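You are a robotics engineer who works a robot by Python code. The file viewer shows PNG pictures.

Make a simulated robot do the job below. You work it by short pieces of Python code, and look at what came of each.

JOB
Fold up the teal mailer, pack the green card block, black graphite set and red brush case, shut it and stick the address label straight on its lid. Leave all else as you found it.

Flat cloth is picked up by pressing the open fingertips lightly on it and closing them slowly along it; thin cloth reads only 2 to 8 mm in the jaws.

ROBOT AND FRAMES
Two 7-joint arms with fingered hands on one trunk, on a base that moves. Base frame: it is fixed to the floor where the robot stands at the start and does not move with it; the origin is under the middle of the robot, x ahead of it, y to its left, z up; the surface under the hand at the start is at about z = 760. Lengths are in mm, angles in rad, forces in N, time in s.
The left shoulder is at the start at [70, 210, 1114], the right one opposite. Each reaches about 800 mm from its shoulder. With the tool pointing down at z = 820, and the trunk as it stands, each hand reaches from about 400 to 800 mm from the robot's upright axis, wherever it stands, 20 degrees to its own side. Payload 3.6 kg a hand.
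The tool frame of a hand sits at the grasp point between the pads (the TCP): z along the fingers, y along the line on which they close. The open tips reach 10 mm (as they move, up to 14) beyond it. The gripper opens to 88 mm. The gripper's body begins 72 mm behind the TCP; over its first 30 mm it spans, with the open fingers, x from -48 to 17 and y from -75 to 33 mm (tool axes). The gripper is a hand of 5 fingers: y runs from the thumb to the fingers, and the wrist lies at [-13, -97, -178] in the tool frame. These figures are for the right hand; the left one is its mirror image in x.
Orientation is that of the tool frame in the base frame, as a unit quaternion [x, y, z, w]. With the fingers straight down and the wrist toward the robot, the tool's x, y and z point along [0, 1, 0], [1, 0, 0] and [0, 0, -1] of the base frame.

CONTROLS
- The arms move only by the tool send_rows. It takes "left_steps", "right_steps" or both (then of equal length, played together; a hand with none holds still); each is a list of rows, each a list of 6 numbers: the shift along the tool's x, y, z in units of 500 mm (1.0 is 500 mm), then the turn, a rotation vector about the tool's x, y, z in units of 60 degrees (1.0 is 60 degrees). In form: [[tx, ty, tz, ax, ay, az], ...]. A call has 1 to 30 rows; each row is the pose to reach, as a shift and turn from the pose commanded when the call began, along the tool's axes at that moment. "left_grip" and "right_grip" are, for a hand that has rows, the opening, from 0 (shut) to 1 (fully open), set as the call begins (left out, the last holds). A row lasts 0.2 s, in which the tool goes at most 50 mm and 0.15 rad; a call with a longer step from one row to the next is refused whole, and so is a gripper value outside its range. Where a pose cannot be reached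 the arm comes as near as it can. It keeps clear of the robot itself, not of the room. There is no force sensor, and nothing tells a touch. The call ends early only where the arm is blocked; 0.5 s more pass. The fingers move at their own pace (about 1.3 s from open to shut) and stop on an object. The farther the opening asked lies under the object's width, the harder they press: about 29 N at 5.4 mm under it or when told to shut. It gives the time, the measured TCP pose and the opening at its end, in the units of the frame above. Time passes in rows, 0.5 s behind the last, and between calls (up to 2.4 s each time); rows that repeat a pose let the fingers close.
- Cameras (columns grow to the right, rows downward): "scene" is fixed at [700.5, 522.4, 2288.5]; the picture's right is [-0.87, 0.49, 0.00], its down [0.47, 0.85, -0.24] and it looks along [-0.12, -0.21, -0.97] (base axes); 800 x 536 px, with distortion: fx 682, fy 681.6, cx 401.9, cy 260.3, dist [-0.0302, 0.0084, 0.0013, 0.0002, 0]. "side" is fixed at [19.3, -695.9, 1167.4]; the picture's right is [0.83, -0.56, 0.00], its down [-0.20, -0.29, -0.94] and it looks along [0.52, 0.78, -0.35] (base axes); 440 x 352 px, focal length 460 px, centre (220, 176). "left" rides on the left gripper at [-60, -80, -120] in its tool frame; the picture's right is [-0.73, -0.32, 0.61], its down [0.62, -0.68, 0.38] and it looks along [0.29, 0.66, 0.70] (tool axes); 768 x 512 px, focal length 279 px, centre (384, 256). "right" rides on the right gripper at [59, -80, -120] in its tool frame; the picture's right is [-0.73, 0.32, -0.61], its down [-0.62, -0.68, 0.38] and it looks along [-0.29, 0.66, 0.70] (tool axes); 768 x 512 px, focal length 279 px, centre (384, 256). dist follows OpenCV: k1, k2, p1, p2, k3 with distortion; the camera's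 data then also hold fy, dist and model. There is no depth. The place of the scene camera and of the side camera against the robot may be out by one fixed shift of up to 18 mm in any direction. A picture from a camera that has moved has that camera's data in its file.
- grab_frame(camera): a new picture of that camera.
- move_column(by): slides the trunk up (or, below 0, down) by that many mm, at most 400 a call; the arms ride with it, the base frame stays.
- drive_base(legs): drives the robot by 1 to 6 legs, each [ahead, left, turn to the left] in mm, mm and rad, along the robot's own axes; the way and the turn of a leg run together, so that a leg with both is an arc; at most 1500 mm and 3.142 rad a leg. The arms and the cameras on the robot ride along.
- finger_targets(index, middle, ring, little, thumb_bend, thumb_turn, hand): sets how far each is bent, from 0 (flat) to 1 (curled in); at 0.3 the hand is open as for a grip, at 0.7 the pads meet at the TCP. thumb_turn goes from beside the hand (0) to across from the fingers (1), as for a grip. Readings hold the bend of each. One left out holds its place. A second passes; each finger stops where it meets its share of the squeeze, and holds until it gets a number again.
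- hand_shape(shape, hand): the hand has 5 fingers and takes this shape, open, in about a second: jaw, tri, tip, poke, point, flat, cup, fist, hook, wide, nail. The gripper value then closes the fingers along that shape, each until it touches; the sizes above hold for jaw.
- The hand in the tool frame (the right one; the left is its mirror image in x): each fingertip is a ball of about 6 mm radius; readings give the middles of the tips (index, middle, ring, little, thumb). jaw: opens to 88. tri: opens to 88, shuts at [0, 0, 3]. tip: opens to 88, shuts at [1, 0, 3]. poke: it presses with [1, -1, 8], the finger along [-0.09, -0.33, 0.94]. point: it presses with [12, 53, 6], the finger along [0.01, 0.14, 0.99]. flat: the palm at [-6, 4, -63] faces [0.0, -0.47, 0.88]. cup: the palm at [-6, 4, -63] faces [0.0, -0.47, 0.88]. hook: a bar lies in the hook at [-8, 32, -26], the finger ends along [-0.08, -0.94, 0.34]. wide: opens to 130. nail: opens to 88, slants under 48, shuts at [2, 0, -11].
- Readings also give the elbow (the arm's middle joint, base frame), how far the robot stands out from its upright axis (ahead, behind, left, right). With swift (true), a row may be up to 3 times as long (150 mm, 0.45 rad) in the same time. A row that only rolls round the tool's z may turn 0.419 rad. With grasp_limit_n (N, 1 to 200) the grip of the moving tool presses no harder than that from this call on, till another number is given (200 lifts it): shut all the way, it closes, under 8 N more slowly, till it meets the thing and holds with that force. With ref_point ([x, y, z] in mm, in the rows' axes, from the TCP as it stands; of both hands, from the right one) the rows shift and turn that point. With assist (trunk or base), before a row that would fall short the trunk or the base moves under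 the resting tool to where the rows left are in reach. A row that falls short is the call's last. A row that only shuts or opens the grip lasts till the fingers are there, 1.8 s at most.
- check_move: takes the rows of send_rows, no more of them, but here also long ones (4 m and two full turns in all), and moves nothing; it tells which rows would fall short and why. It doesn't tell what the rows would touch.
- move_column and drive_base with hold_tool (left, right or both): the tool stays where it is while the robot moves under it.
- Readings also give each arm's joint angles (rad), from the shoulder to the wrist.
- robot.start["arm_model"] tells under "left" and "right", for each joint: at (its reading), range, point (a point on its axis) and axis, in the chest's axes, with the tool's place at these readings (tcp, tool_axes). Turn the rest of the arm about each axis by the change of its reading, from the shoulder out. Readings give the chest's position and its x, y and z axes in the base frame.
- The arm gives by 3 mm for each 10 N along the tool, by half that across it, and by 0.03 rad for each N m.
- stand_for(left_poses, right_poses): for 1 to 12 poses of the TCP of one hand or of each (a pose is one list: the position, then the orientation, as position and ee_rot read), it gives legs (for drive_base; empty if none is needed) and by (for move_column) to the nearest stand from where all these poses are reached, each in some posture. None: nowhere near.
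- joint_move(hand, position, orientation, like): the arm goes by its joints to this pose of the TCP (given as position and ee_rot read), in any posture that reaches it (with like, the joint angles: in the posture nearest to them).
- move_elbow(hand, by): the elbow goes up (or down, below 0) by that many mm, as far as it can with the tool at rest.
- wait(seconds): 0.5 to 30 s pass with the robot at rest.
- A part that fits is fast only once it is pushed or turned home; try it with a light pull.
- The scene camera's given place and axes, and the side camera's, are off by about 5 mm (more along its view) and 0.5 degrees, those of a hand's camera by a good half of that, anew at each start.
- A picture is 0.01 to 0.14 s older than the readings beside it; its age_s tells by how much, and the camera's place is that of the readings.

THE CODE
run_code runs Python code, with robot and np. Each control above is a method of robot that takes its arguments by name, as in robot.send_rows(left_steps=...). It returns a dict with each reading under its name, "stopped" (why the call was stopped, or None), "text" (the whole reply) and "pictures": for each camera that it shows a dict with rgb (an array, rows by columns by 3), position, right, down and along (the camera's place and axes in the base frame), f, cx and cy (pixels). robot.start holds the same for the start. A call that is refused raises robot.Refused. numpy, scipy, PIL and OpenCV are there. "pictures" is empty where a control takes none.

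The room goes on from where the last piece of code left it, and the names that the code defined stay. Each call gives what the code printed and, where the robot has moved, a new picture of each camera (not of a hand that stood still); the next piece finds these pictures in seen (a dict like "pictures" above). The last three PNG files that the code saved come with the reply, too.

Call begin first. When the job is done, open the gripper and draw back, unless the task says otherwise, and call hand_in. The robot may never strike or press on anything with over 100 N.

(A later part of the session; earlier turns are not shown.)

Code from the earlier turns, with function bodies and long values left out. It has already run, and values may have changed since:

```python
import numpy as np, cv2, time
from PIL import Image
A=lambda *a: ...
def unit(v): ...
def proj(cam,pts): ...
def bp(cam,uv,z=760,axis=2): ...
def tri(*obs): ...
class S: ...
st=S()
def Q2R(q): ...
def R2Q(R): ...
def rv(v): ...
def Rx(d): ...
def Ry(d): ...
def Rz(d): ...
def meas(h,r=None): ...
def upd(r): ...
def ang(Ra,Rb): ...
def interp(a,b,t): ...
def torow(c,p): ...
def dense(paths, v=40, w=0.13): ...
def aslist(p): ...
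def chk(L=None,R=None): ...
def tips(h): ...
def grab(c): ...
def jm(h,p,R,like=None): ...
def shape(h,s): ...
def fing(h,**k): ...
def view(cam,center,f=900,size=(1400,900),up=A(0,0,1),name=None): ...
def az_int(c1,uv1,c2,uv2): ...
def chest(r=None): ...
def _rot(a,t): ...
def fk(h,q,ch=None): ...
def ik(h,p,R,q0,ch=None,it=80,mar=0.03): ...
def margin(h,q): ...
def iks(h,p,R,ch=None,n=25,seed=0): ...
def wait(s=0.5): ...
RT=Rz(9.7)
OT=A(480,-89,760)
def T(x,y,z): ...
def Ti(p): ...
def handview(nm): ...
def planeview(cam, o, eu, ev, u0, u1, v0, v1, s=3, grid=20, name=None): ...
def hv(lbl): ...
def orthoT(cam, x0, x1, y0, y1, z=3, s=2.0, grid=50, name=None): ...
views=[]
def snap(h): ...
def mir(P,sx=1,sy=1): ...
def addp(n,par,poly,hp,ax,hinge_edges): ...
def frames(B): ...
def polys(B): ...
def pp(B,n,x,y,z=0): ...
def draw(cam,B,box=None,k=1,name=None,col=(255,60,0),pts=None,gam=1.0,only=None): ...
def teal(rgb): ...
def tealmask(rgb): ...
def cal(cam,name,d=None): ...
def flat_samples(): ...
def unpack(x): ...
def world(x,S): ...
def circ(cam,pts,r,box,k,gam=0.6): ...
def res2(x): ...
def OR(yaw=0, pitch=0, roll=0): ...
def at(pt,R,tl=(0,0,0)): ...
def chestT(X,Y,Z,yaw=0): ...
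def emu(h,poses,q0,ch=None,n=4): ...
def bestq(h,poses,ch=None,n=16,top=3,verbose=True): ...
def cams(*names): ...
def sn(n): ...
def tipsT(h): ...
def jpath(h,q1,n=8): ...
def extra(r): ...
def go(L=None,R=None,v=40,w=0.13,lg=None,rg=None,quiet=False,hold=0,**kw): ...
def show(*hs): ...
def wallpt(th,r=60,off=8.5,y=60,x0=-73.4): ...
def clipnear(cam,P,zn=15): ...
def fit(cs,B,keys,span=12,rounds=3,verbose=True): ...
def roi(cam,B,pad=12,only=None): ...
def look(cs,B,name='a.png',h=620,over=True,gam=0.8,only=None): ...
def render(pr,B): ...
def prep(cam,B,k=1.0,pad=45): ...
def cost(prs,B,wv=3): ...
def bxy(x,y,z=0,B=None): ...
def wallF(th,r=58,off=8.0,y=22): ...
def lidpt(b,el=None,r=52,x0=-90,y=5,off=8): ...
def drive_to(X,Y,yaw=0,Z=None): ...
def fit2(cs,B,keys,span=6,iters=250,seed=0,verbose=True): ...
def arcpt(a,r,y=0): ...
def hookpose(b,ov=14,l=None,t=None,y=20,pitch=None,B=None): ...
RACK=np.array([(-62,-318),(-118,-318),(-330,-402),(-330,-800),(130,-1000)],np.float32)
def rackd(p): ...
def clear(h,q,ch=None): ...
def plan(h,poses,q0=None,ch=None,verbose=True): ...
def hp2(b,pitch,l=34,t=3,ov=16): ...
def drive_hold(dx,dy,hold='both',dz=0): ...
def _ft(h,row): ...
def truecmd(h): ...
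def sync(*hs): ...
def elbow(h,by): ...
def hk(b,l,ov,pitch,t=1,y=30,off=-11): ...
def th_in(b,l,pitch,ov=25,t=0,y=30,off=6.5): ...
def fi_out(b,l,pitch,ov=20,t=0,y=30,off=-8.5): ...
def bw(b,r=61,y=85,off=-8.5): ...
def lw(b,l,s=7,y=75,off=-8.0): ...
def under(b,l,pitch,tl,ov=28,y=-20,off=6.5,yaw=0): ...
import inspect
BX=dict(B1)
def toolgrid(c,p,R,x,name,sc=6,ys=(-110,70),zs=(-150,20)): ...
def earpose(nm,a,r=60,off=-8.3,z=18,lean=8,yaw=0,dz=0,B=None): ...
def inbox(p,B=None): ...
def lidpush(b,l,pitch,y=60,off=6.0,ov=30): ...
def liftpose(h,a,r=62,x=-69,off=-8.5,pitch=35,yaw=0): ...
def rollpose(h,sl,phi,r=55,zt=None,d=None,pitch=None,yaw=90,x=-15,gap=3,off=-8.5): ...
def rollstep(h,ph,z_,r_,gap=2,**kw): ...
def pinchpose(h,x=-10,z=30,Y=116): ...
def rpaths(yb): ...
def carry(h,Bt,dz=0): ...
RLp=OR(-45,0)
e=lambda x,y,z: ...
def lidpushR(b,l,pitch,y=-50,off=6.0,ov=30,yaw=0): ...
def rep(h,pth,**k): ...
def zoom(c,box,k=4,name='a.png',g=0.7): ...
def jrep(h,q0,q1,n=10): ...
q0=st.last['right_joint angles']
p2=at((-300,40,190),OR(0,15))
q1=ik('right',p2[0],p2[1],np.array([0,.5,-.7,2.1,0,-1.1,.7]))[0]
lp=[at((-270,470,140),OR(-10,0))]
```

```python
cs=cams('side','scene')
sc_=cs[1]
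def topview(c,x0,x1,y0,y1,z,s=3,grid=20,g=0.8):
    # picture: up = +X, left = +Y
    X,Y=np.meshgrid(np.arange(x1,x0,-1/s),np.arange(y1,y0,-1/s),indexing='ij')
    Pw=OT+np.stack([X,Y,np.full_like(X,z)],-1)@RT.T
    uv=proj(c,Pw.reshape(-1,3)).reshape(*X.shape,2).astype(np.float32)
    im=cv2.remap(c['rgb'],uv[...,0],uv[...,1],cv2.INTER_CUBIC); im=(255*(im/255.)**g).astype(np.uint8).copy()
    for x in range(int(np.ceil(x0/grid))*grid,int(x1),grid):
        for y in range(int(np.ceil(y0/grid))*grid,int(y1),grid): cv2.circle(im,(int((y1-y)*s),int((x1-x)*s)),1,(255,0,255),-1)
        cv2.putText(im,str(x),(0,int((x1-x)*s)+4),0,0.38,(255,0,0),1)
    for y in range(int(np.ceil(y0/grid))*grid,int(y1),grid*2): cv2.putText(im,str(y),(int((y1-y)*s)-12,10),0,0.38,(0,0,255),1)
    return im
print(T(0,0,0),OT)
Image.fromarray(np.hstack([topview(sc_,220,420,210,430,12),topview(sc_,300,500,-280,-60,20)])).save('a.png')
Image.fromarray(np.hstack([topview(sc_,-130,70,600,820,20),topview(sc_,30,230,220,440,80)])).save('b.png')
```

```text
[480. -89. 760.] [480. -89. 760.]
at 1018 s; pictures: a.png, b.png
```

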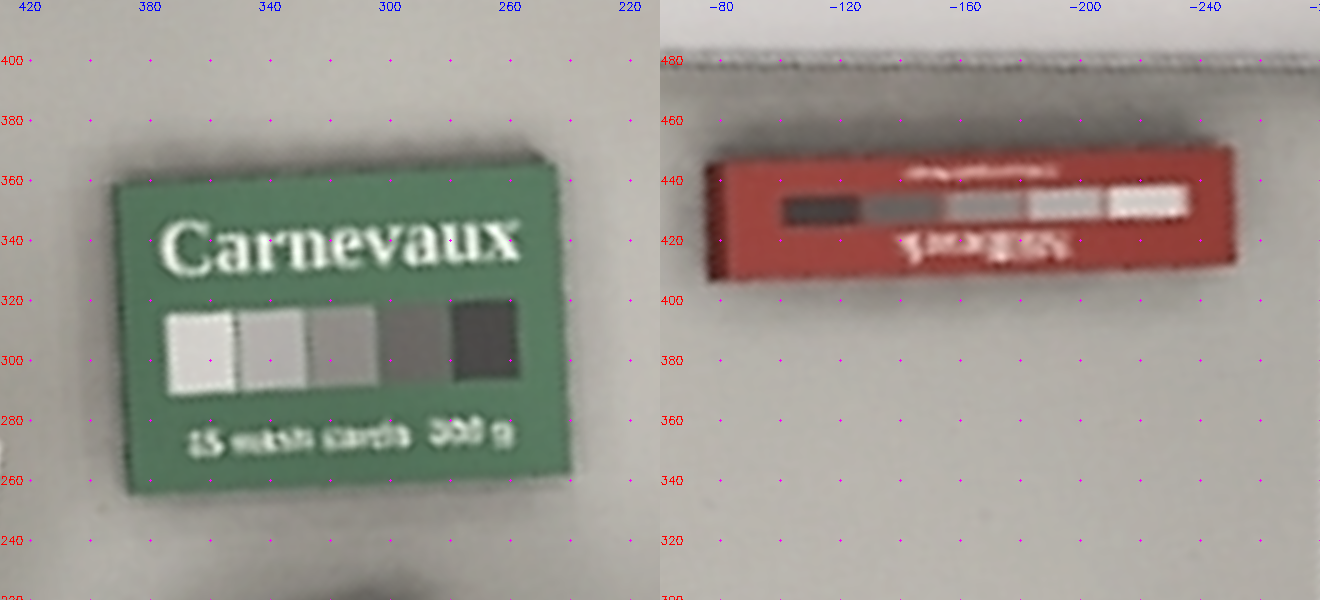

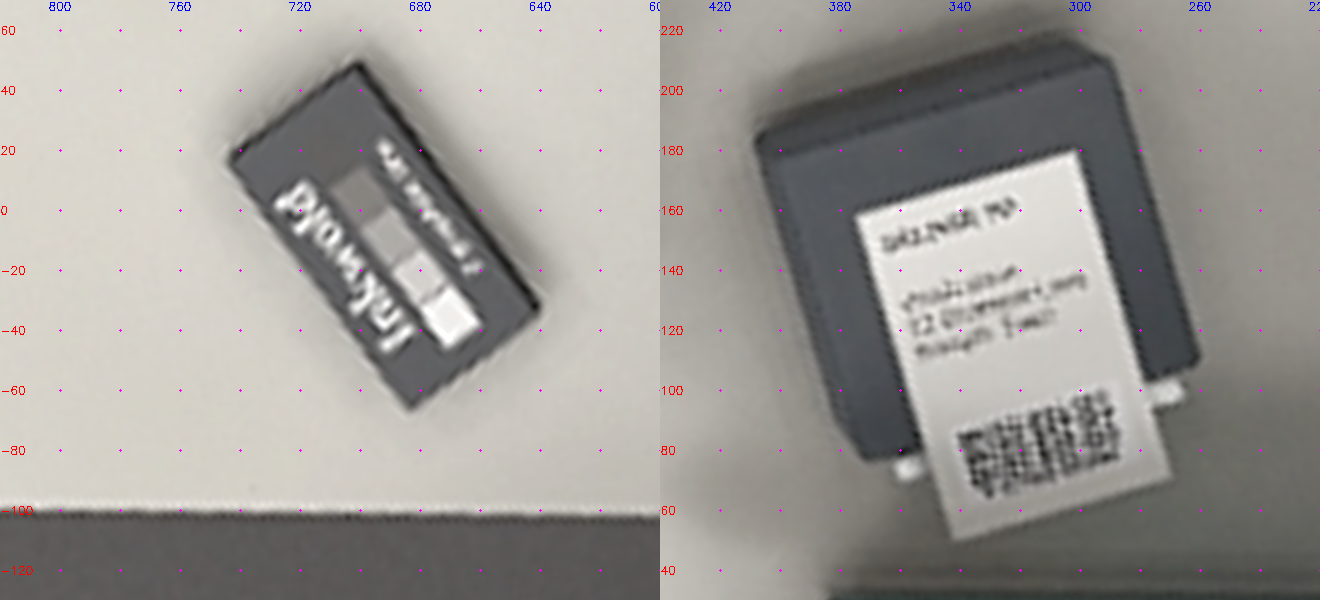

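```python
drive_to(-520,170)
rp=[at((-130,-110,170),OR(0,10))]; rep('right',rp)
lp=[at(bxy(-76,55,130),OR(-1,0)),at(bxy(-76,55,48),OR(-1,0))]
Bm={**BX,'y':85,'th':0}; Bt={**BX,'x':-24,'y':80,'th':0}
rep('left',lp+[at(bxy(-76,55,48,Bm),OR(0,0)),at(bxy(-76,55,48,Bt),OR(0,0))])
go(R=rp,L=lp[:1],v=35,lg=0.45,rg=1.0)
cs=cams('side','scene','left','right'); B1=fit2(cs,BX,['x','y','th','f','b','l'],span=2,iters=300); look(cs,B1)
```

```text
[]
chest [-522.36  170.96  561.5 ] -0.01701326228908684
left T [-94.2 452.4 141.4] err [-0.7  1.1  0.1] rot [ 0.2  0.1 -0. ] w 87.7 q [ 0.24  1.14 -0.85  1.99  0.42 -0.77  0.86] elb [-399.  650.  426.]
right T [-121.9   25.9  189.2] err [-0.2  1.8 -0.4] rot [-0.1  0.1 -0. ] w 30.8 q [-0.16  0.54 -0.56  2.29 -0.28 -1.17  0.83] elb [-471. -184.  291.]
right err 0.1/0.0 margins [0.79 1.08 2.11 0.22 2.71 0.32 2.09] rack 135 end q [-0.37  0.94 -0.26  2.22  0.08 -0.88  0.92] elb [-495. -284.  377.]
  rack [173, 154, 135]
  q5 [-0.2, -0.0, 0.1] q6 [-1.1, -1.0, -0.9]
left err 0.0/0.0 margins [1.26 0.52 1.46 0.37 2.52 0.15 1.81] rack 999 end q [ 0.29  0.12 -1.07  1.47 -0.28 -1.2   1.15] elb [-354.  390.  271.]
  q5 [0.3, 0.1, -0.0, -0.1, -0.1, -0.2, -0.2, -0.3, -0.3, -0.3] q6 [-0.9, -1.1, -1.3, -1.2, -1.0, -1.1, -1.2, -1.2, -1.3, -1.2]
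left T [-140.8  315.4  128. ] err [ 0.2  0.2 -2. ] rot [-0.1  0.2 -0.1] w 39.1 q [ 0.15  0.74 -0.91  2.14 -0.01 -1.26  1.09] elb [-403.  572.  322.]
right T [-130.  -112.6  170.5] err [-0.  -2.6  0.5] rot [-0.   0.1 -0.1] w 82.0 q [-0.38  0.94 -0.24  2.23  0.08 -0.87  0.91] elb [-499. -287.  381.]
{'x': -65.1, 'y': 259.4, 'th': -0.8, 'f': 88.2, 'b': 86.5, 'l': -2.8} 4393
at 1023 s; pictures: scene, right, left, side, a.png
```

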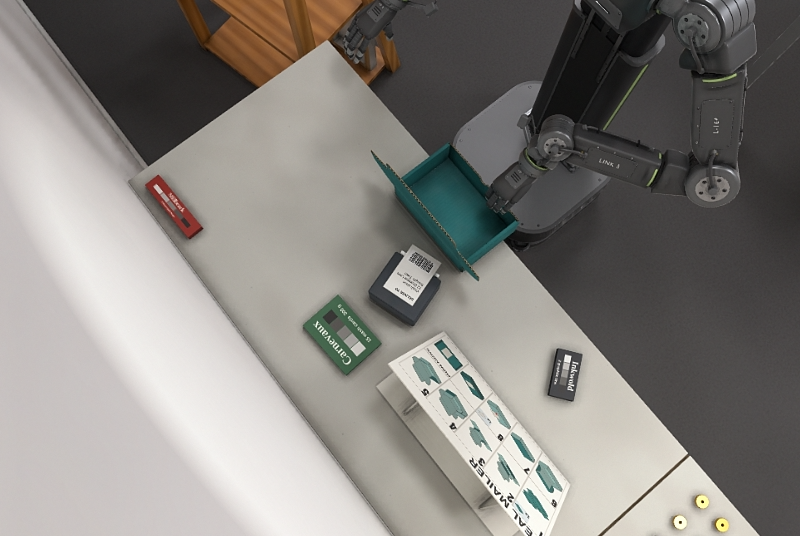

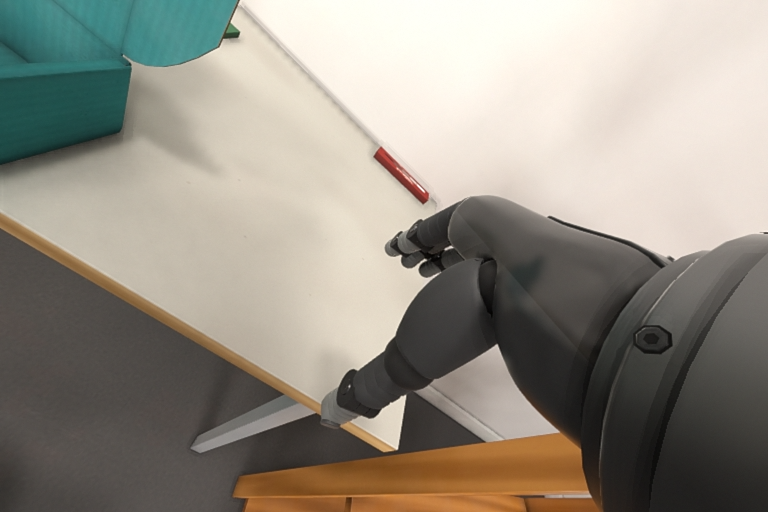

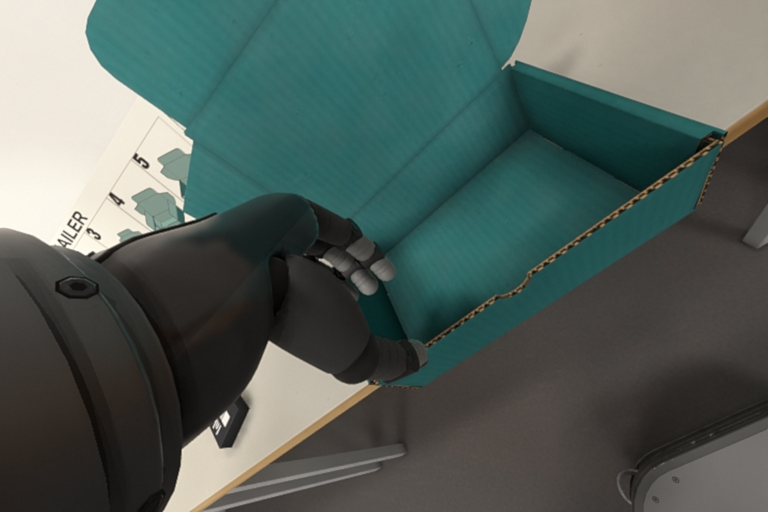

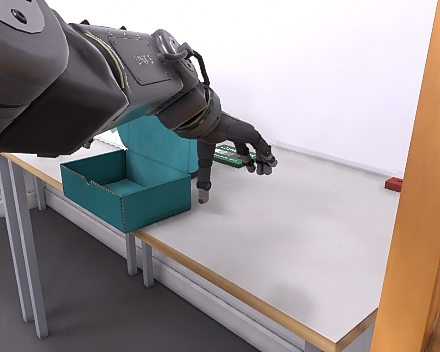

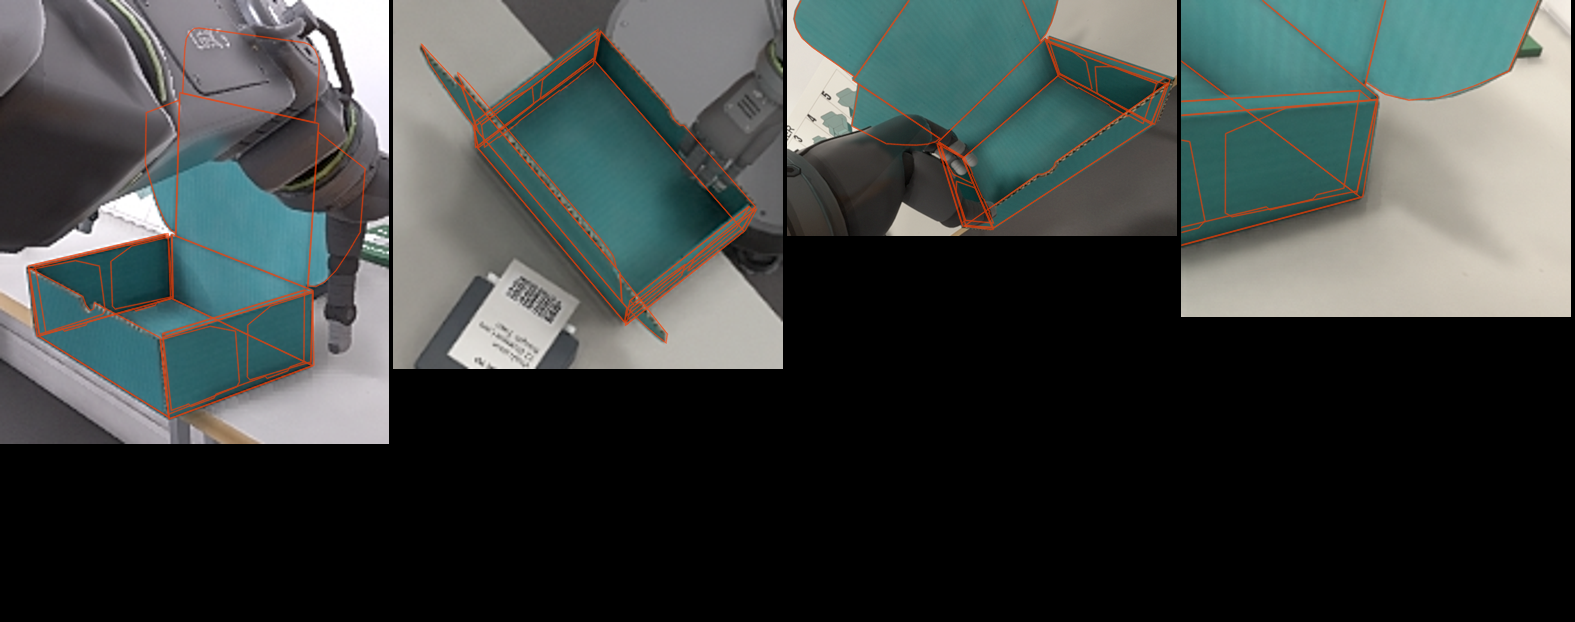

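```python
BX.update({k_:B1[k_] for k_ in ('x','y','th','b','l')})
ps=at(bxy(-77,45,46),OR(BX['th'],0))
go(L=[at(bxy(-77,45,110),OR(BX['th'],0)),ps],v=20,quiet=True); go(L=[ps],lg=0,hold=4,grasp_limit_n=15)
Bm={**BX,'y':85,'th':0}
go(L=[carry('left',Bm,dz=1)],v=14)
cs=cams('side','scene','left','right'); B1=fit2(cs,Bm,['x','y','th'],span=4,iters=200); look(cs,B1)
```

```text
left T [-142.8  305.8   47.4] err [-1.3  0.4  1.4] rot [ 0.  0. -0.] w 0.1 q [ 0.1   0.63 -0.97  1.86 -0.15 -1.06  1.15] elb [-412.  540.  305.]
left T [-140.3  130.1   48. ] err [1.8 0.1 1. ] rot [ 0.2  0.1 -0.2] w 0.1 q [ 0.2   0.13 -1.1   1.57 -0.35 -1.26  1.18] elb [-378.  398.  264.]
{'x': -56.9, 'y': 92.6, 'th': 6.1} 4510
at 1033 s; pictures: scene, left, side, a.png
```

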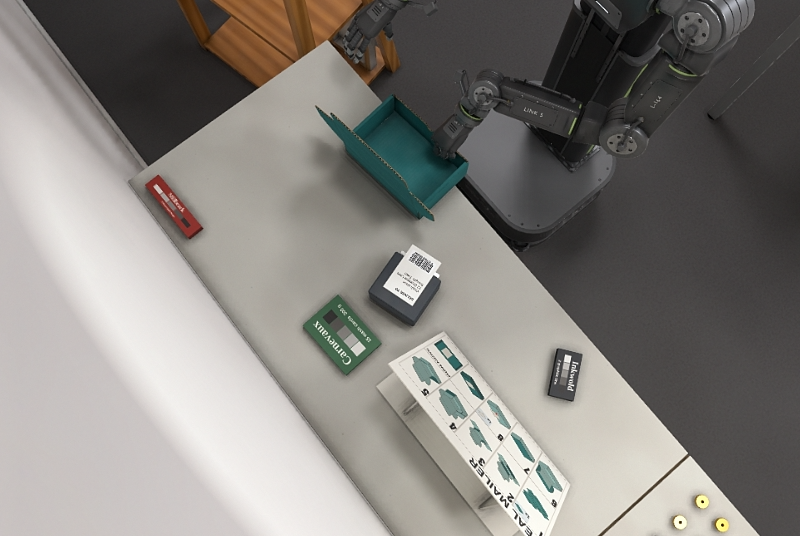

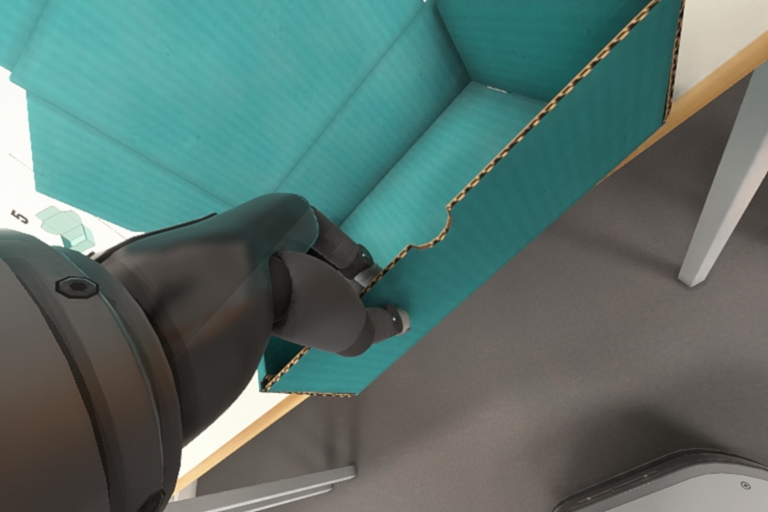

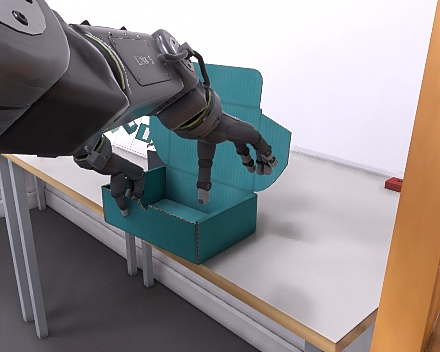

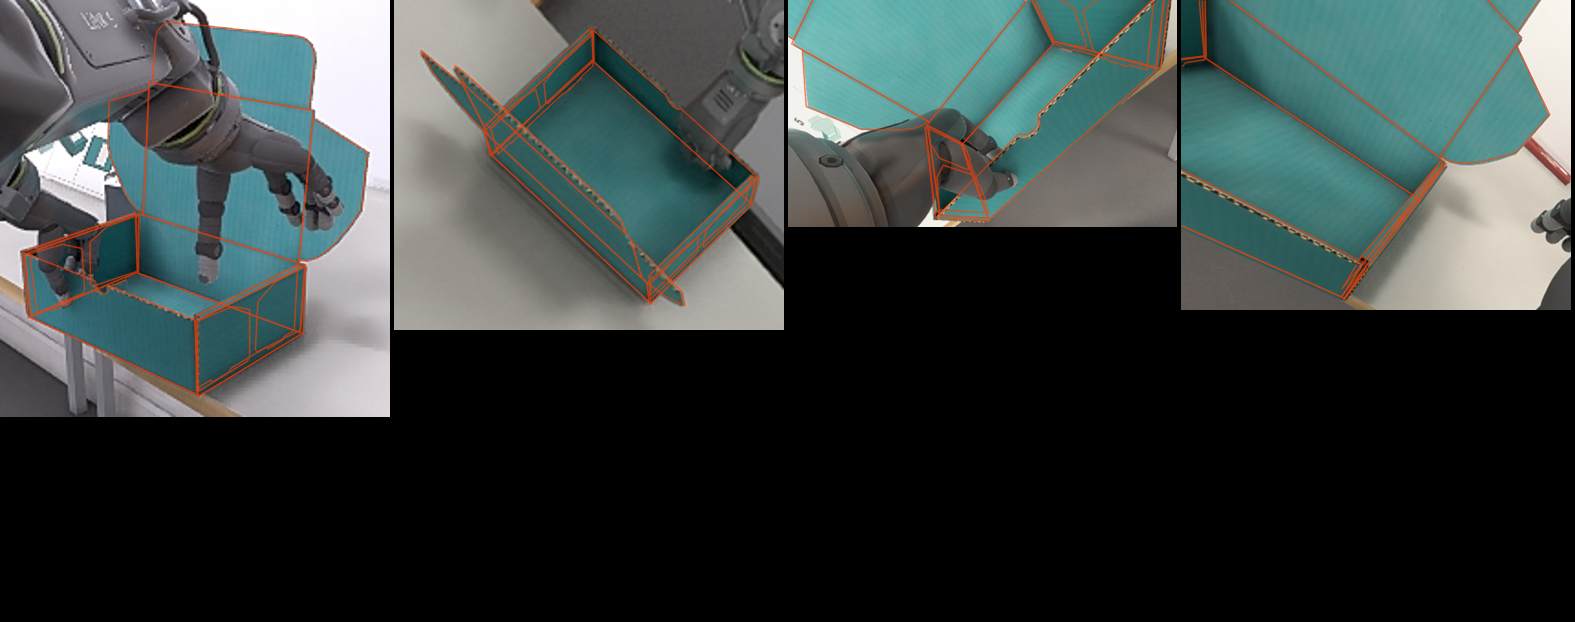

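```python
BX.update({k_:B1[k_] for k_ in ('x','y','th')})
Bt={**BX,'x':-24,'y':82,'th':0}
p,R=st.cmd['left']; q=inbox(p); print(q)
go(L=[at(bxy(q[0],q[1],q[2],Bt),OR(0,0))],v=10)
cs=cams('side','scene','left','right'); B1=fit2(cs,Bt,['x','y','th'],span=4,iters=200)
go(lg=0.45,hold=3,quiet=True,grasp_limit_n=200)
p,R=st.cmd['left']; go(L=[(p+A(0,0,85),R)],v=25)
cs=cams('side','scene','left','right'); B1=fit2(cs,B1,['x','y','th','f','b','l'],span=2,iters=300); look(cs,B1)
```

```text
[-80.71  46.27  47.  ]
left T [-105.3  128.7   47. ] err [-0.6  0.4  0. ] rot [ 0.2  0.1 -0.3] w 0.1 q [ 0.28  0.1  -1.07  1.47 -0.29 -1.22  1.16] elb [-359.  384.  267.]
{'x': -22.4, 'y': 90.6, 'th': 5.0} 4194
left T [-105.3  129.2  132.9] err [-0.6  0.9  0.9] rot [ 0.2 -0.  -0.3] w 39.1 q [ 0.14  0.   -0.84  1.75 -0.37 -1.41  0.83] elb [-392.  361.  261.]
{'x': -22.6, 'y': 90.6, 'th': 5.1, 'f': 89.3, 'b': 86.6, 'l': -2.4} 3741
at 1043 s; pictures: scene, left, side, a.png
```

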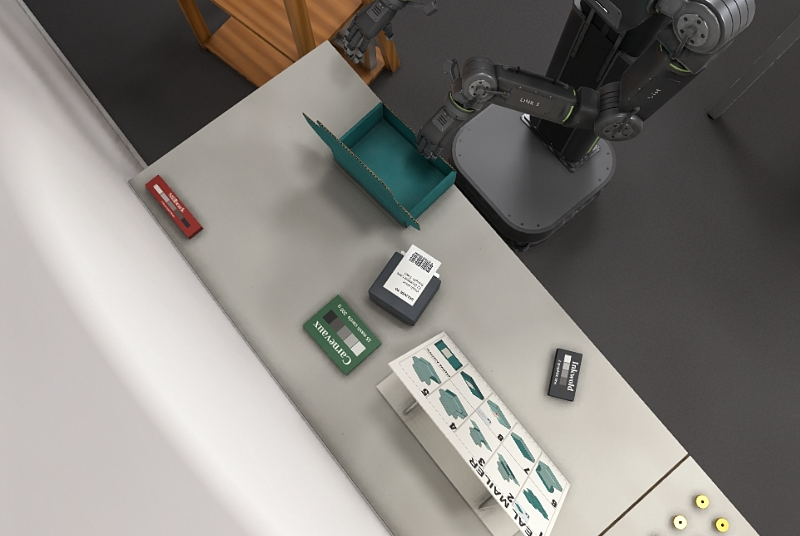

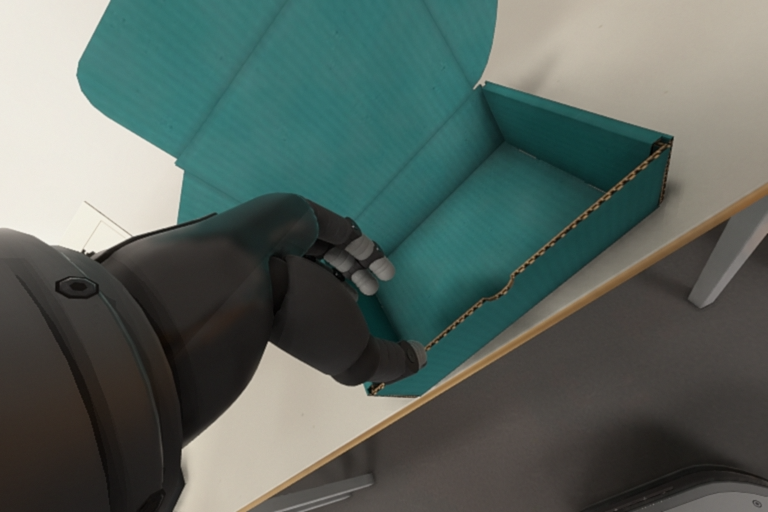

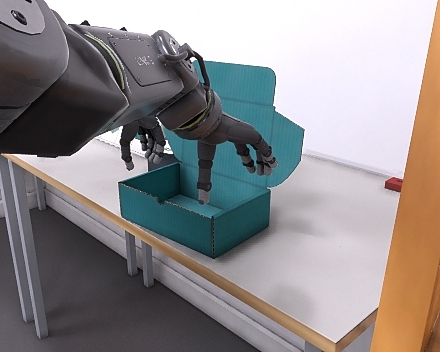

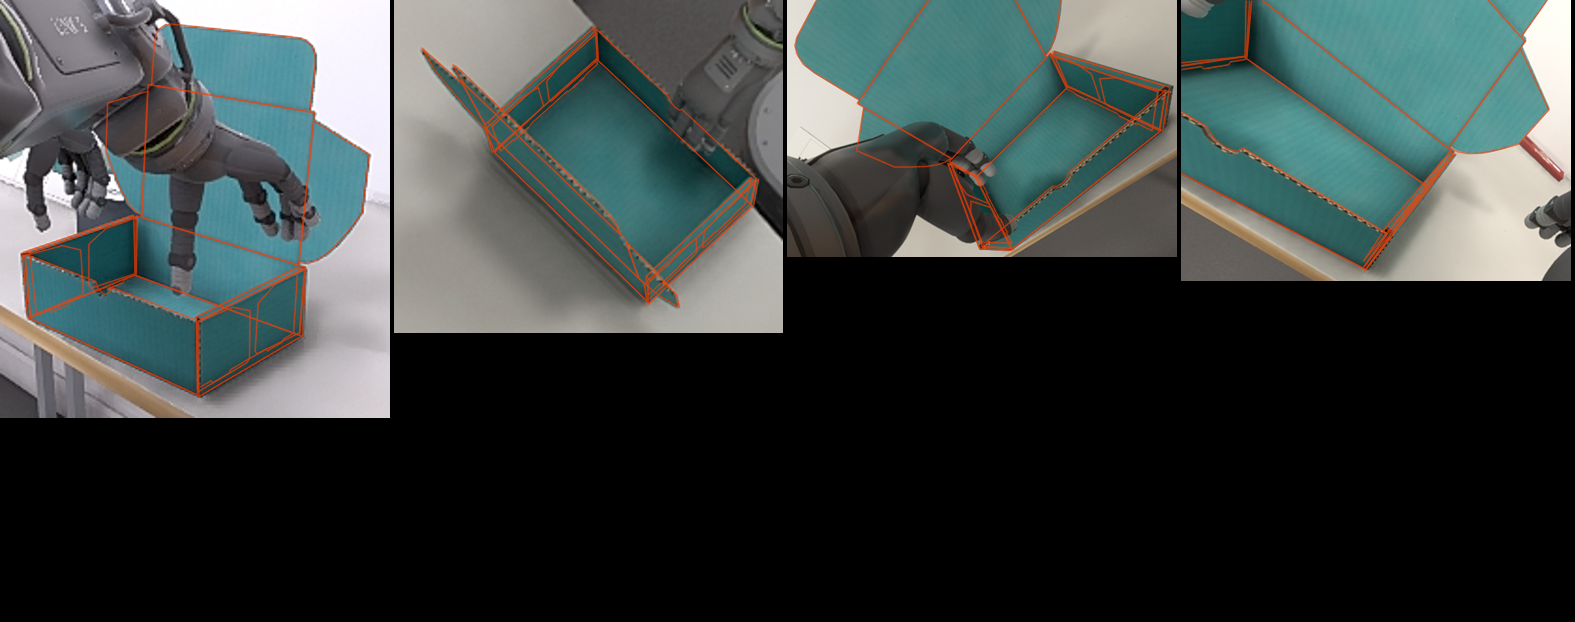

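```python
BX.update({k_:B1[k_] for k_ in ('x','y','th','f','b','l')})
GR=(310.5,316,2.6); RDc=(429,-166,2.0); BK=(-9,692,36)
qL=np.array([.5,.3,-.9,1.2,0,-.8,.8])
for cx,cy,cz in ((-400,200,430),(-380,200,480),(-350,200,480),(-350,200,560),(-320,200,560)):
    ch=chestT(cx,cy,cz); print(cx,cy,cz,end=' ')
    plan('left',[at((100,350,200),OR(2,5)),at((310,316,120),OR(2.6,0)),at((310,316,8),OR(2.6,0)),at((310,316,140),OR(2.6,0))],ch=ch,q0=qL)
for cx,cy,cz in ((-300,130,430),(-280,130,480),(-250,130,480),(-250,100,480),(-250,130,560)):
    ch=chestT(cx,cy,cz); print(cx,cy,cz,end=' ')
    plan('right',[at((200,-166,150),OR(2,5)),at((429,-166,100),OR(2,5)),at((429,-166,10),OR(2,0)),at((429,-166,100),OR(2,5))],ch=ch,q0=qL)
```

```text
-400 200 430 left err 2.4/0.2 margins [1.62 0.35 1.09 0.16 1.9  0.   1.64] rack 999 end q [ 1.31  0.29 -1.45  0.91  0.89 -0.97  0.83] elb [-39. 468. 358.]
-380 200 480 left err 7.5/0.3 margins [1.58 0.39 1.12 0.23 2.04 0.   1.65] rack 999 end q [ 1.2   0.31 -1.43  0.97  0.77 -0.94  0.91] elb [-30. 476. 377.]
-350 200 480 left err 0.0/0.0 margins [1.53 0.59 0.96 0.21 2.1  0.   1.48] rack 999 end q [ 1.25  0.42 -1.56  1.19  0.76 -0.97  1.08] elb [ -5. 507. 389.]
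-350 200 560 left err 25.4/1.4 margins [1.4  0.3  1.59 0.07 2.49 0.03 2.05] rack 999 end q [ 0.84  0.22 -0.93  0.95  0.34 -0.94  0.74] elb [-44. 454. 370.]
-320 200 560 left err 2.4/0.1 margins [1.38 0.33 1.66 0.16 2.59 0.   1.93] rack 999 end q [ 0.73  0.28 -0.87  1.16  0.27 -1.04  0.77] elb [-37. 473. 350.]
-300 130 430 right err 26.7/1.2 margins [1.54 0.58 1.69 0.   1.77 0.3  2.23] rack -78 end q [ 1.28  0.19 -0.8   0.04  1.09 -0.62 -0.35] elb [  65. -119.  361.]
-280 130 480 right err 34.3/1.0 margins [1.41 0.56 1.49 0.01 1.65 0.39 2.18] rack -80 end q [ 1.02  0.49 -1.07  0.73  0.94 -0.63  0.22] elb [  36. -204.  345.]
-250 130 480 right err 0.1/0.0 margins [1.3  0.65 1.69 0.2  1.9  0.38 2.08] rack -95 end q [ 0.83  0.56 -0.81  1.    0.71 -0.77  0.29] elb [  32. -227.  313.]
-250 100 480 right err 0.0/0.0 margins [1.34 0.67 1.7  0.31 2.07 0.32 2.08] rack -113 end q [ 0.82  0.51 -0.79  1.04  0.62 -0.81  0.36] elb [  34. -244.  306.]
-250 130 560 right err 47.0/0.7 margins [1.25 0.58 1.01 0.04 1.29 0.51 2.06] rack -75 end q [ 1.04  0.47 -1.55  0.61  1.21 -0.34  0.34] elb [  64. -195.  415.]
at 1043 s; pictures: none, as the robot has not moved
```

```python
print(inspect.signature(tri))
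im1=zoom(cs[1],(360,310,480,420),6,None); 
for v_ in views[:0]: pass
Image.fromarray(im1).save('a.png')
sd_=cs[0]
for uvs,uvd in [((388.5,365),(188,55))]:
    r=tri([cs[1],sd_],[uvs,uvd]) if True else None
    print(r); 
print(Ti(bp(cs[1],(445,332),762)),Ti(bp(cs[1],(375,387),760)))
print(RACK)
```

```text
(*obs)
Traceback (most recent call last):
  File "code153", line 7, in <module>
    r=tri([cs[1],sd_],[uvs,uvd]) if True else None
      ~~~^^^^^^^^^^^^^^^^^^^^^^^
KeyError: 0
at 1043 s; pictures: a.png
```

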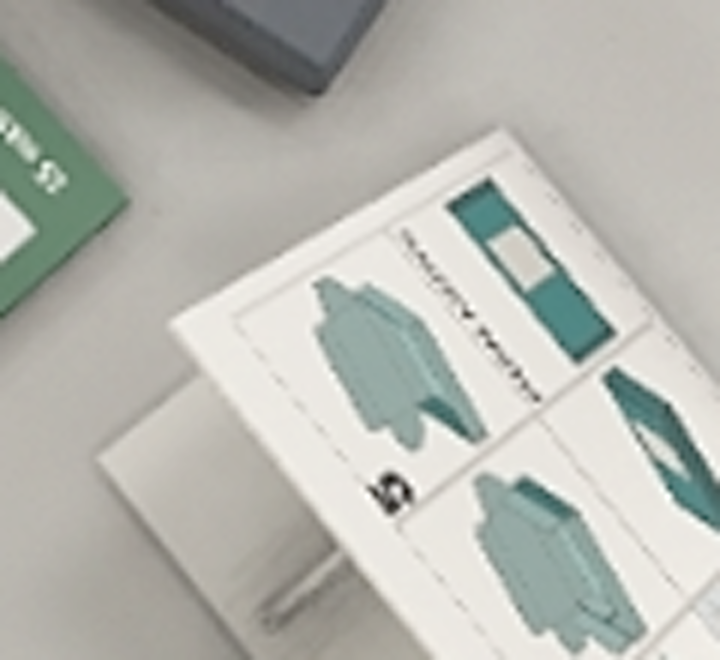

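```python
r=tri((cs[1],(388,363.5)),(cs[0],(188,55))); print(r); 
print(Ti(r[0] if isinstance(r,tuple) else r))
print(Ti(bp(cs[1],(443.5,331),762)),Ti(bp(cs[1],(376,386),762)))
print(RACK)
```

```text
(array([ 680.17,  406.2 , 1026.54]), [0.4, 0.4])
[280.74 454.39 266.54]
[131.18 452.78   2.  ] [322.57 451.57   2.  ]
[[  -62.  -318.]
 [ -118.  -318.]
 [ -330.  -402.]
 [ -330.  -800.]
 [  130. -1000.]]
at 1043 s; pictures: none, as the robot has not moved
```

```python
drive_to(-680,170)
qh=np.array([-0.15,0.18,-0.3,0.7,0.0,-0.2,0.3]); p,R,Ps,_=fk('right',qh); print(Ti(p))
jrep('right',st.last['right_joint angles'],qh,6)
```

```text
[]
chest [-675.92  169.41  561.9 ] 0.2694656352763243
left T [-255.8  130.2  132.8] err [-0.2 -0.7 -0.1] rot [0.2 0.  0.1] w 39.1 q [ 0.14  0.   -0.84  1.75 -0.37 -1.41  0.83] elb [-545.  361.  260.]
right T [-281.1 -112.   169.1] err [-0.9 -0.8 -0.5] rot [ 0.   0.1 -0.1] w 82.0 q [-0.38  0.94 -0.24  2.22  0.08 -0.87  0.91] elb [-647. -285.  381.]
[-469.93  -73.36 -209.46]
   [-283. -113.  170.] elb [-650. -286.  378.] cam [-383.  -54.  274.] z [ 0.2  0.  -1. ] rack 212
   [-276. -148.  102.] elb [-653. -260.  348.] cam [-367.  -80.  209.] z [ 0.1 -0.  -1. ] rack 176
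   [-287. -170.   30.] elb [-653. -230.  322.] cam [-368.  -97.  141.] z [ 0.1 -0.1 -1. ] rack 160
   [-315. -175.  -43.] elb [-649. -198.  299.] cam [-385.  -99.   75.] z [-0.  -0.1 -1. ] rack 166
   [-357. -159. -110.] elb [-643. -163.  280.] cam [-416.  -85.   14.] z [-0.1 -0.1 -1. ] rack 196
   [-410. -124. -167.] elb [-635. -126.  266.] cam [-459.  -55.  -37.] z [-0.2 -0.1 -1. ] rack 247
   [-470.  -73. -209.] elb [-625.  -88.  257.] cam [-511.  -12.  -72.] z [-0.3 -0.  -0.9] rack 315
at 1048 s; pictures: scene, right, left, side
```

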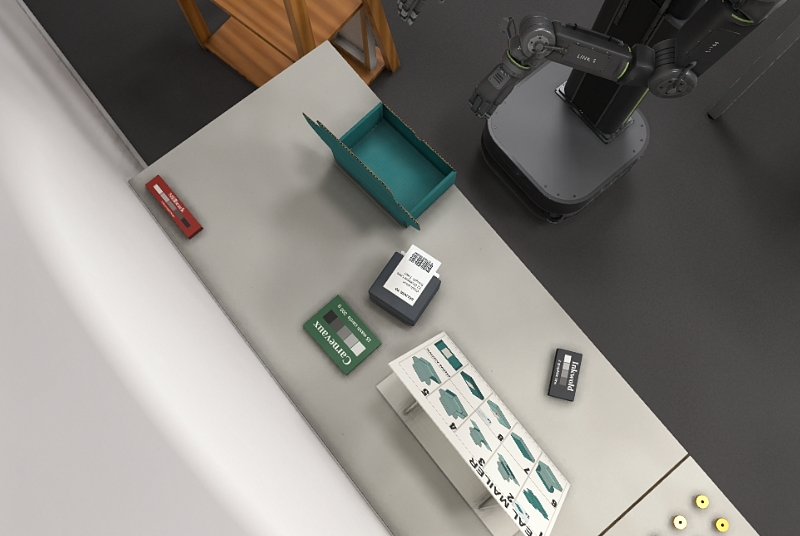

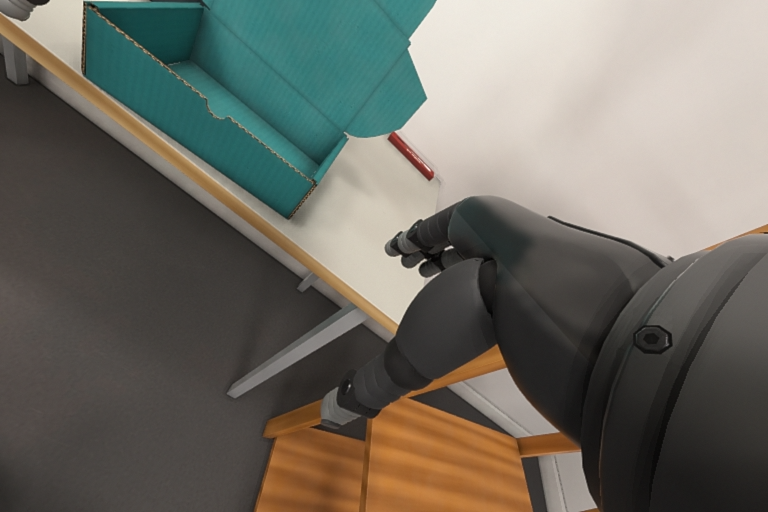

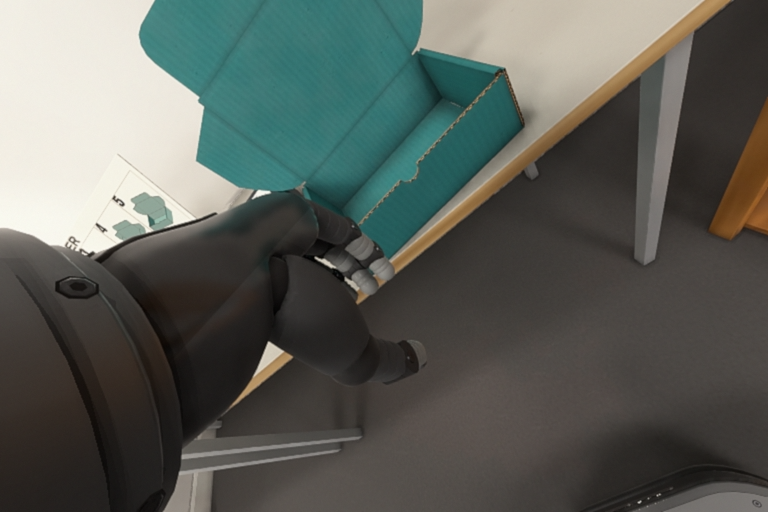

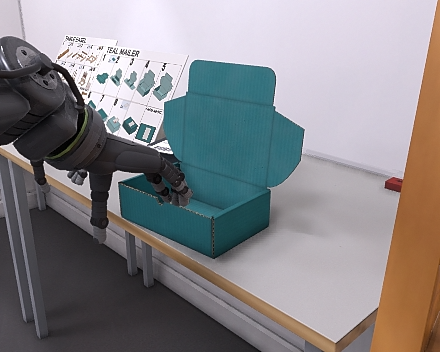

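```python
QH=np.array([-0.3,0.18,-0.3,0.75,0.0,-0.2,0.3]); p,R,Ps,_=fk('right',QH); print(Ti(p))
jm('right',p,R,like=[float(v) for v in QH]); sync()
lp=[at((-230,260,130),OR(0,5)),at((-150,375,170),OR(0,10))]; rep('left',lp); go(L=lp,v=35,quiet=True)
shape('left','wide'); wait(1); print(st.last['left_fingertips']); show('left','right')
```

```text
[-564.11  -65.36 -216.63]
right T [-565.   -66.5 -217.4] err [-0.9 -1.1 -0.8] rot [-0.  -0.   0.4] w 82.0 q [-0.3   0.18 -0.3   0.74  0.   -0.19  0.3 ] elb [-667.  -85.  263.]
left err 0.0/0.0 margins [1.22 0.51 1.78 0.59 2.54 0.06 2.2 ] rack 999 end q [ 0.19  0.54 -0.48  1.85  0.12 -1.05  0.64] elb [-532.  528.  304.]
  q5 [-0.3, -0.3, -0.2, -0.1, 0.0, 0.1] q6 [-1.4, -1.3, -1.2, -1.2, -1.1, -1.0]
[[-5.3, 69.7, -11.7], [9.9, 71.2, -10.7], [23.4, 71.5, -15.0], [39.3, 64.4, -31.4], [-0.2, -69.2, -13.0]]
left T [-150.9  372.1  168.9] err [-0.9 -2.9 -1.1] rot [-0.1 -0.   0.1] w 129.1 q [ 0.19  0.54 -0.49  1.86  0.11 -1.06  0.65] elb [-533.  527.  301.]
right T [-565.8  -64.7 -215.4] err [-1.5  0.4  1.2] rot [0.1 0.  0.1] w 82.0 q [-0.3   0.18 -0.31  0.75  0.01 -0.19  0.3 ] elb [-668.  -88.  263.]
at 1058 s; pictures: scene, right, left, side
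```

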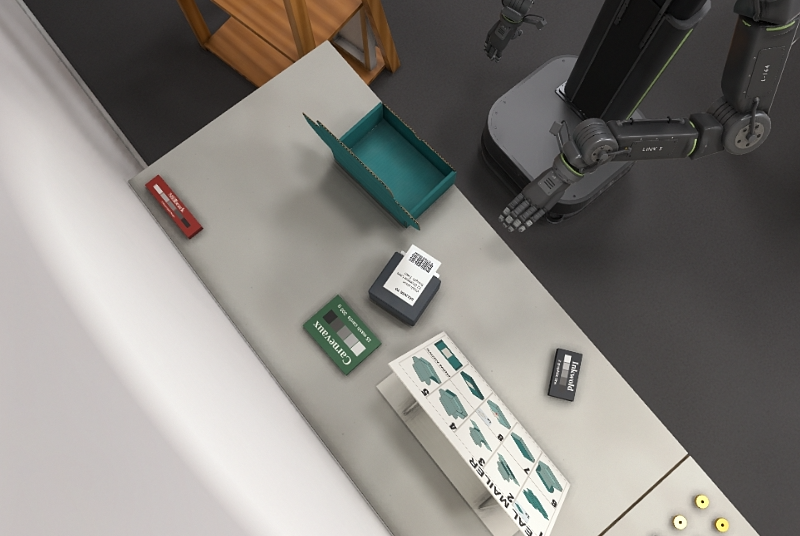

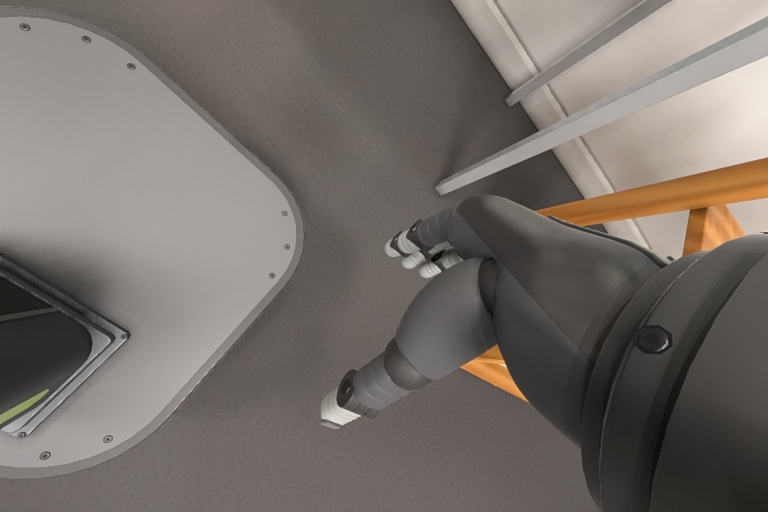

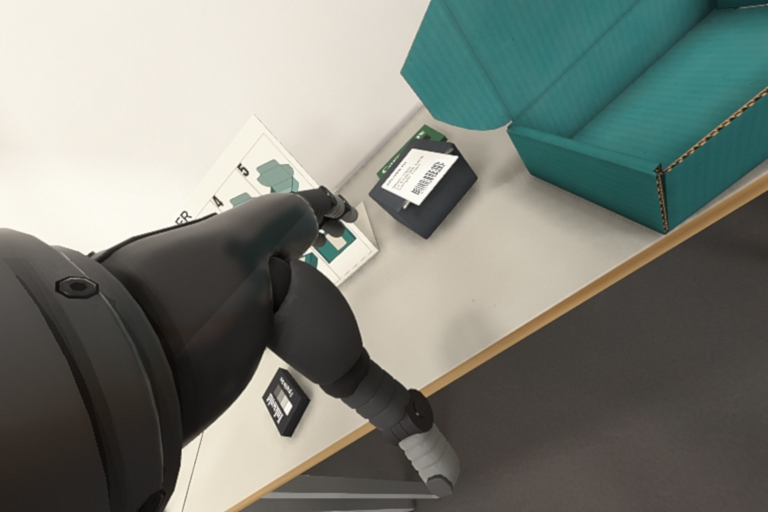

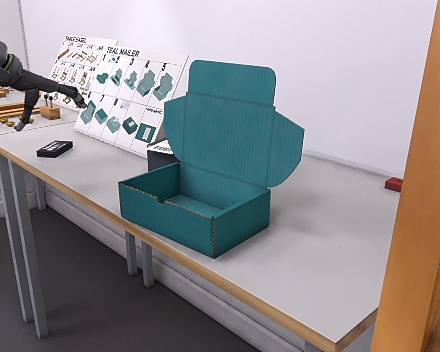

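```python
drive_to(-540,160)
cD1=cams('left')[0]; zoom(cD1,(330,90,560,330),4,'a.png');
```

```text
[]
chest [-538.93  160.09  561.9 ] 0.3840571943024891
left T [-15.1 364.7 168.8] err [-1.2 -0.2 -0.3] rot [-0.1  0.1 -0.1] w 129.1 q [ 0.19  0.54 -0.49  1.86  0.11 -1.06  0.65] elb [-397.  518.  304.]
right T [-426.7  -74.2 -216.4] err [-0.5  0.9 -0.1] rot [ 0.  -0.1  0. ] w 82.0 q [-0.3   0.18 -0.31  0.75  0.01 -0.19  0.3 ] elb [-529. -100.  263.]
at 1063 s; pictures: scene, right, left, side, a.png
```

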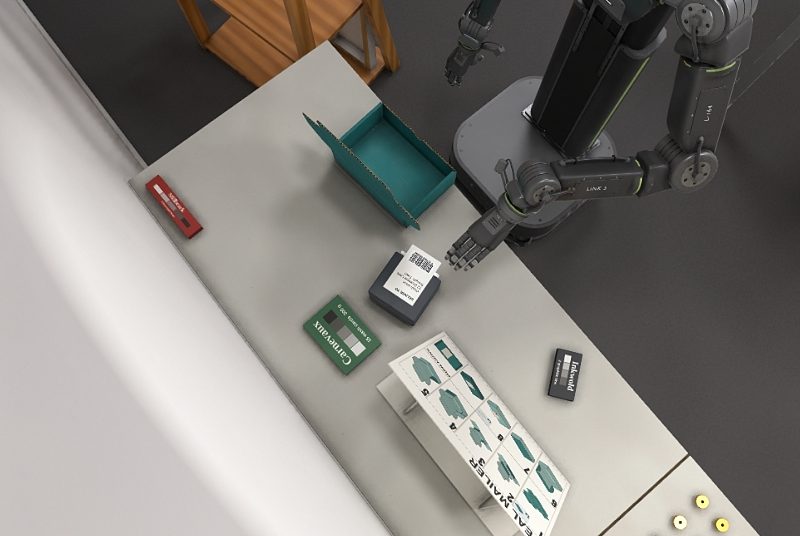

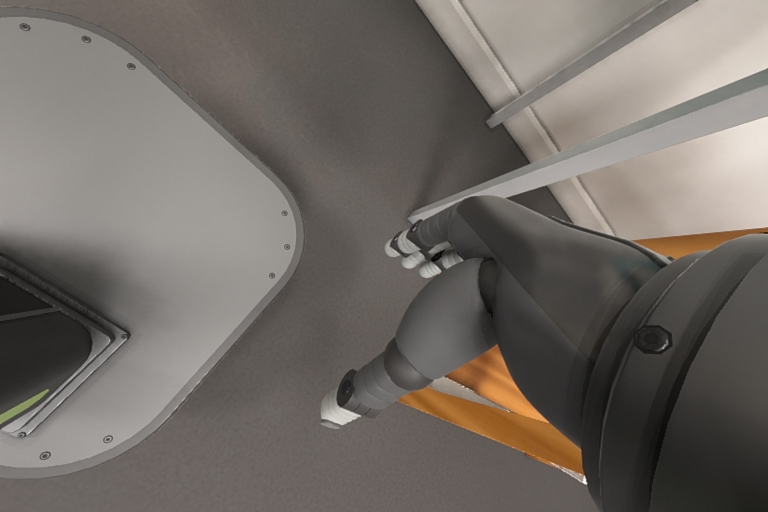

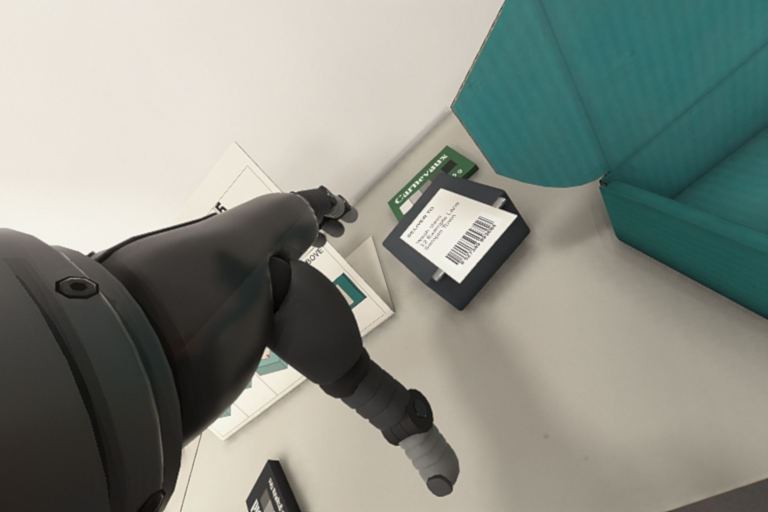

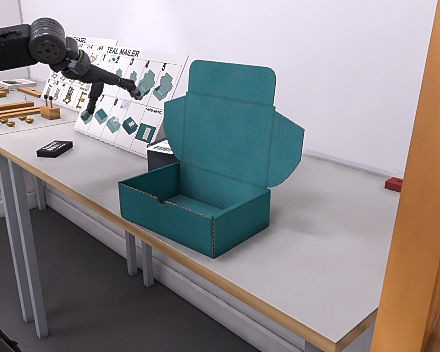

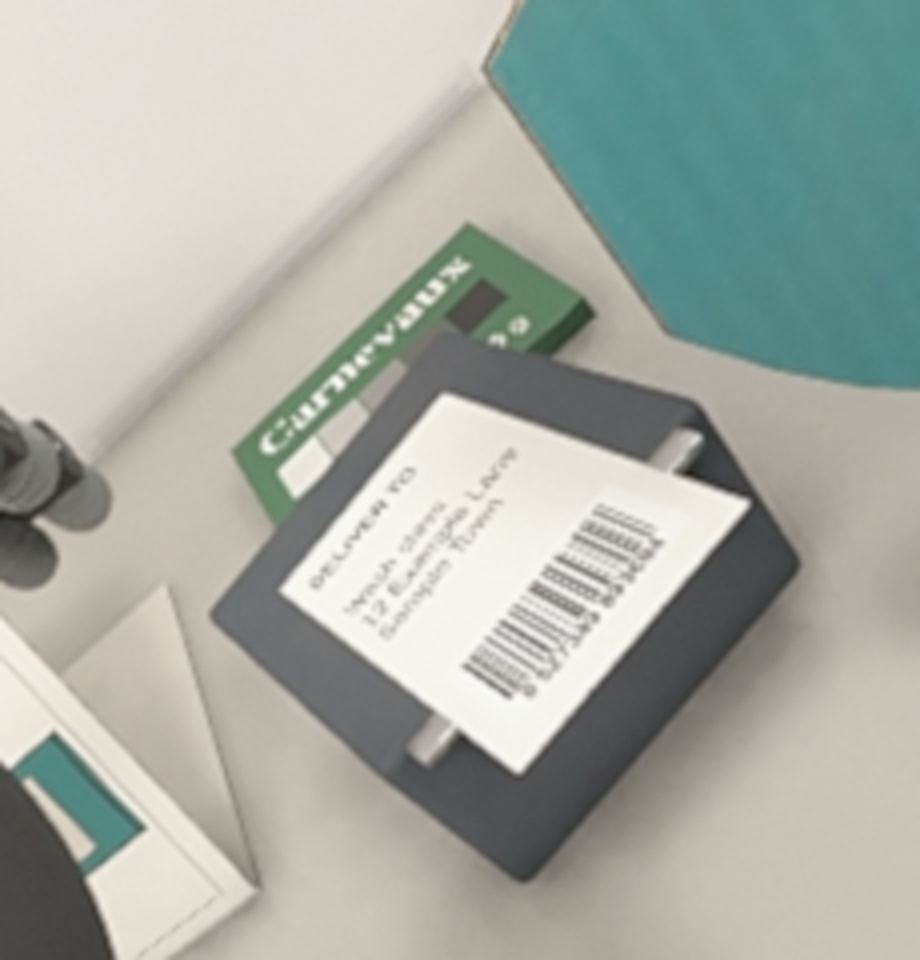

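```python
def cz(u,v,box,k): return (box[0]+(u+.5)/k-.5, box[1]+(v+.5)/k-.5)
bx_=(330,90)
LAB=[]
for nm_,(X,Y),uv in (('bl',(159,375),(278,590)),('br',(180,301),(445,392)),('fr',(71,269),(751,500)),('fl',(50,343),(521,775)),('dbl',(178,403),(213,612)),('dbr',(209,290),(450,330))):
    us=proj(sc_,np.array([T(X,Y,80)]))[0]; P_,e_=tri((sc_,us),(cD1,cz(*uv,bx_,4))); print(nm_,Ti(P_),e_); LAB.append(Ti(P_))
for uv in ((521,880),(801,563)): print(Ti(bp(cD1,cz(*uv,bx_,4),760)))
```

```text
bl [158.3  376.05  77.65] [1.4, 1.4]
br [179.59 302.05  77.29] [1.5, 1.5]
fr [ 70.48 269.81  76.93] [1.4, 1.4]
fl [ 48.78 343.49  75.62] [1.2, 1.2]
dbl [177.37 402.24  73.76] [0.1, 0.1]
dbr [208.5  289.45  74.17] [0.6, 0.6]
[ 79.59 374.93   0.  ]
[111.79 261.02   0.  ]
at 1063 s; pictures: none, as the robot has not moved
```

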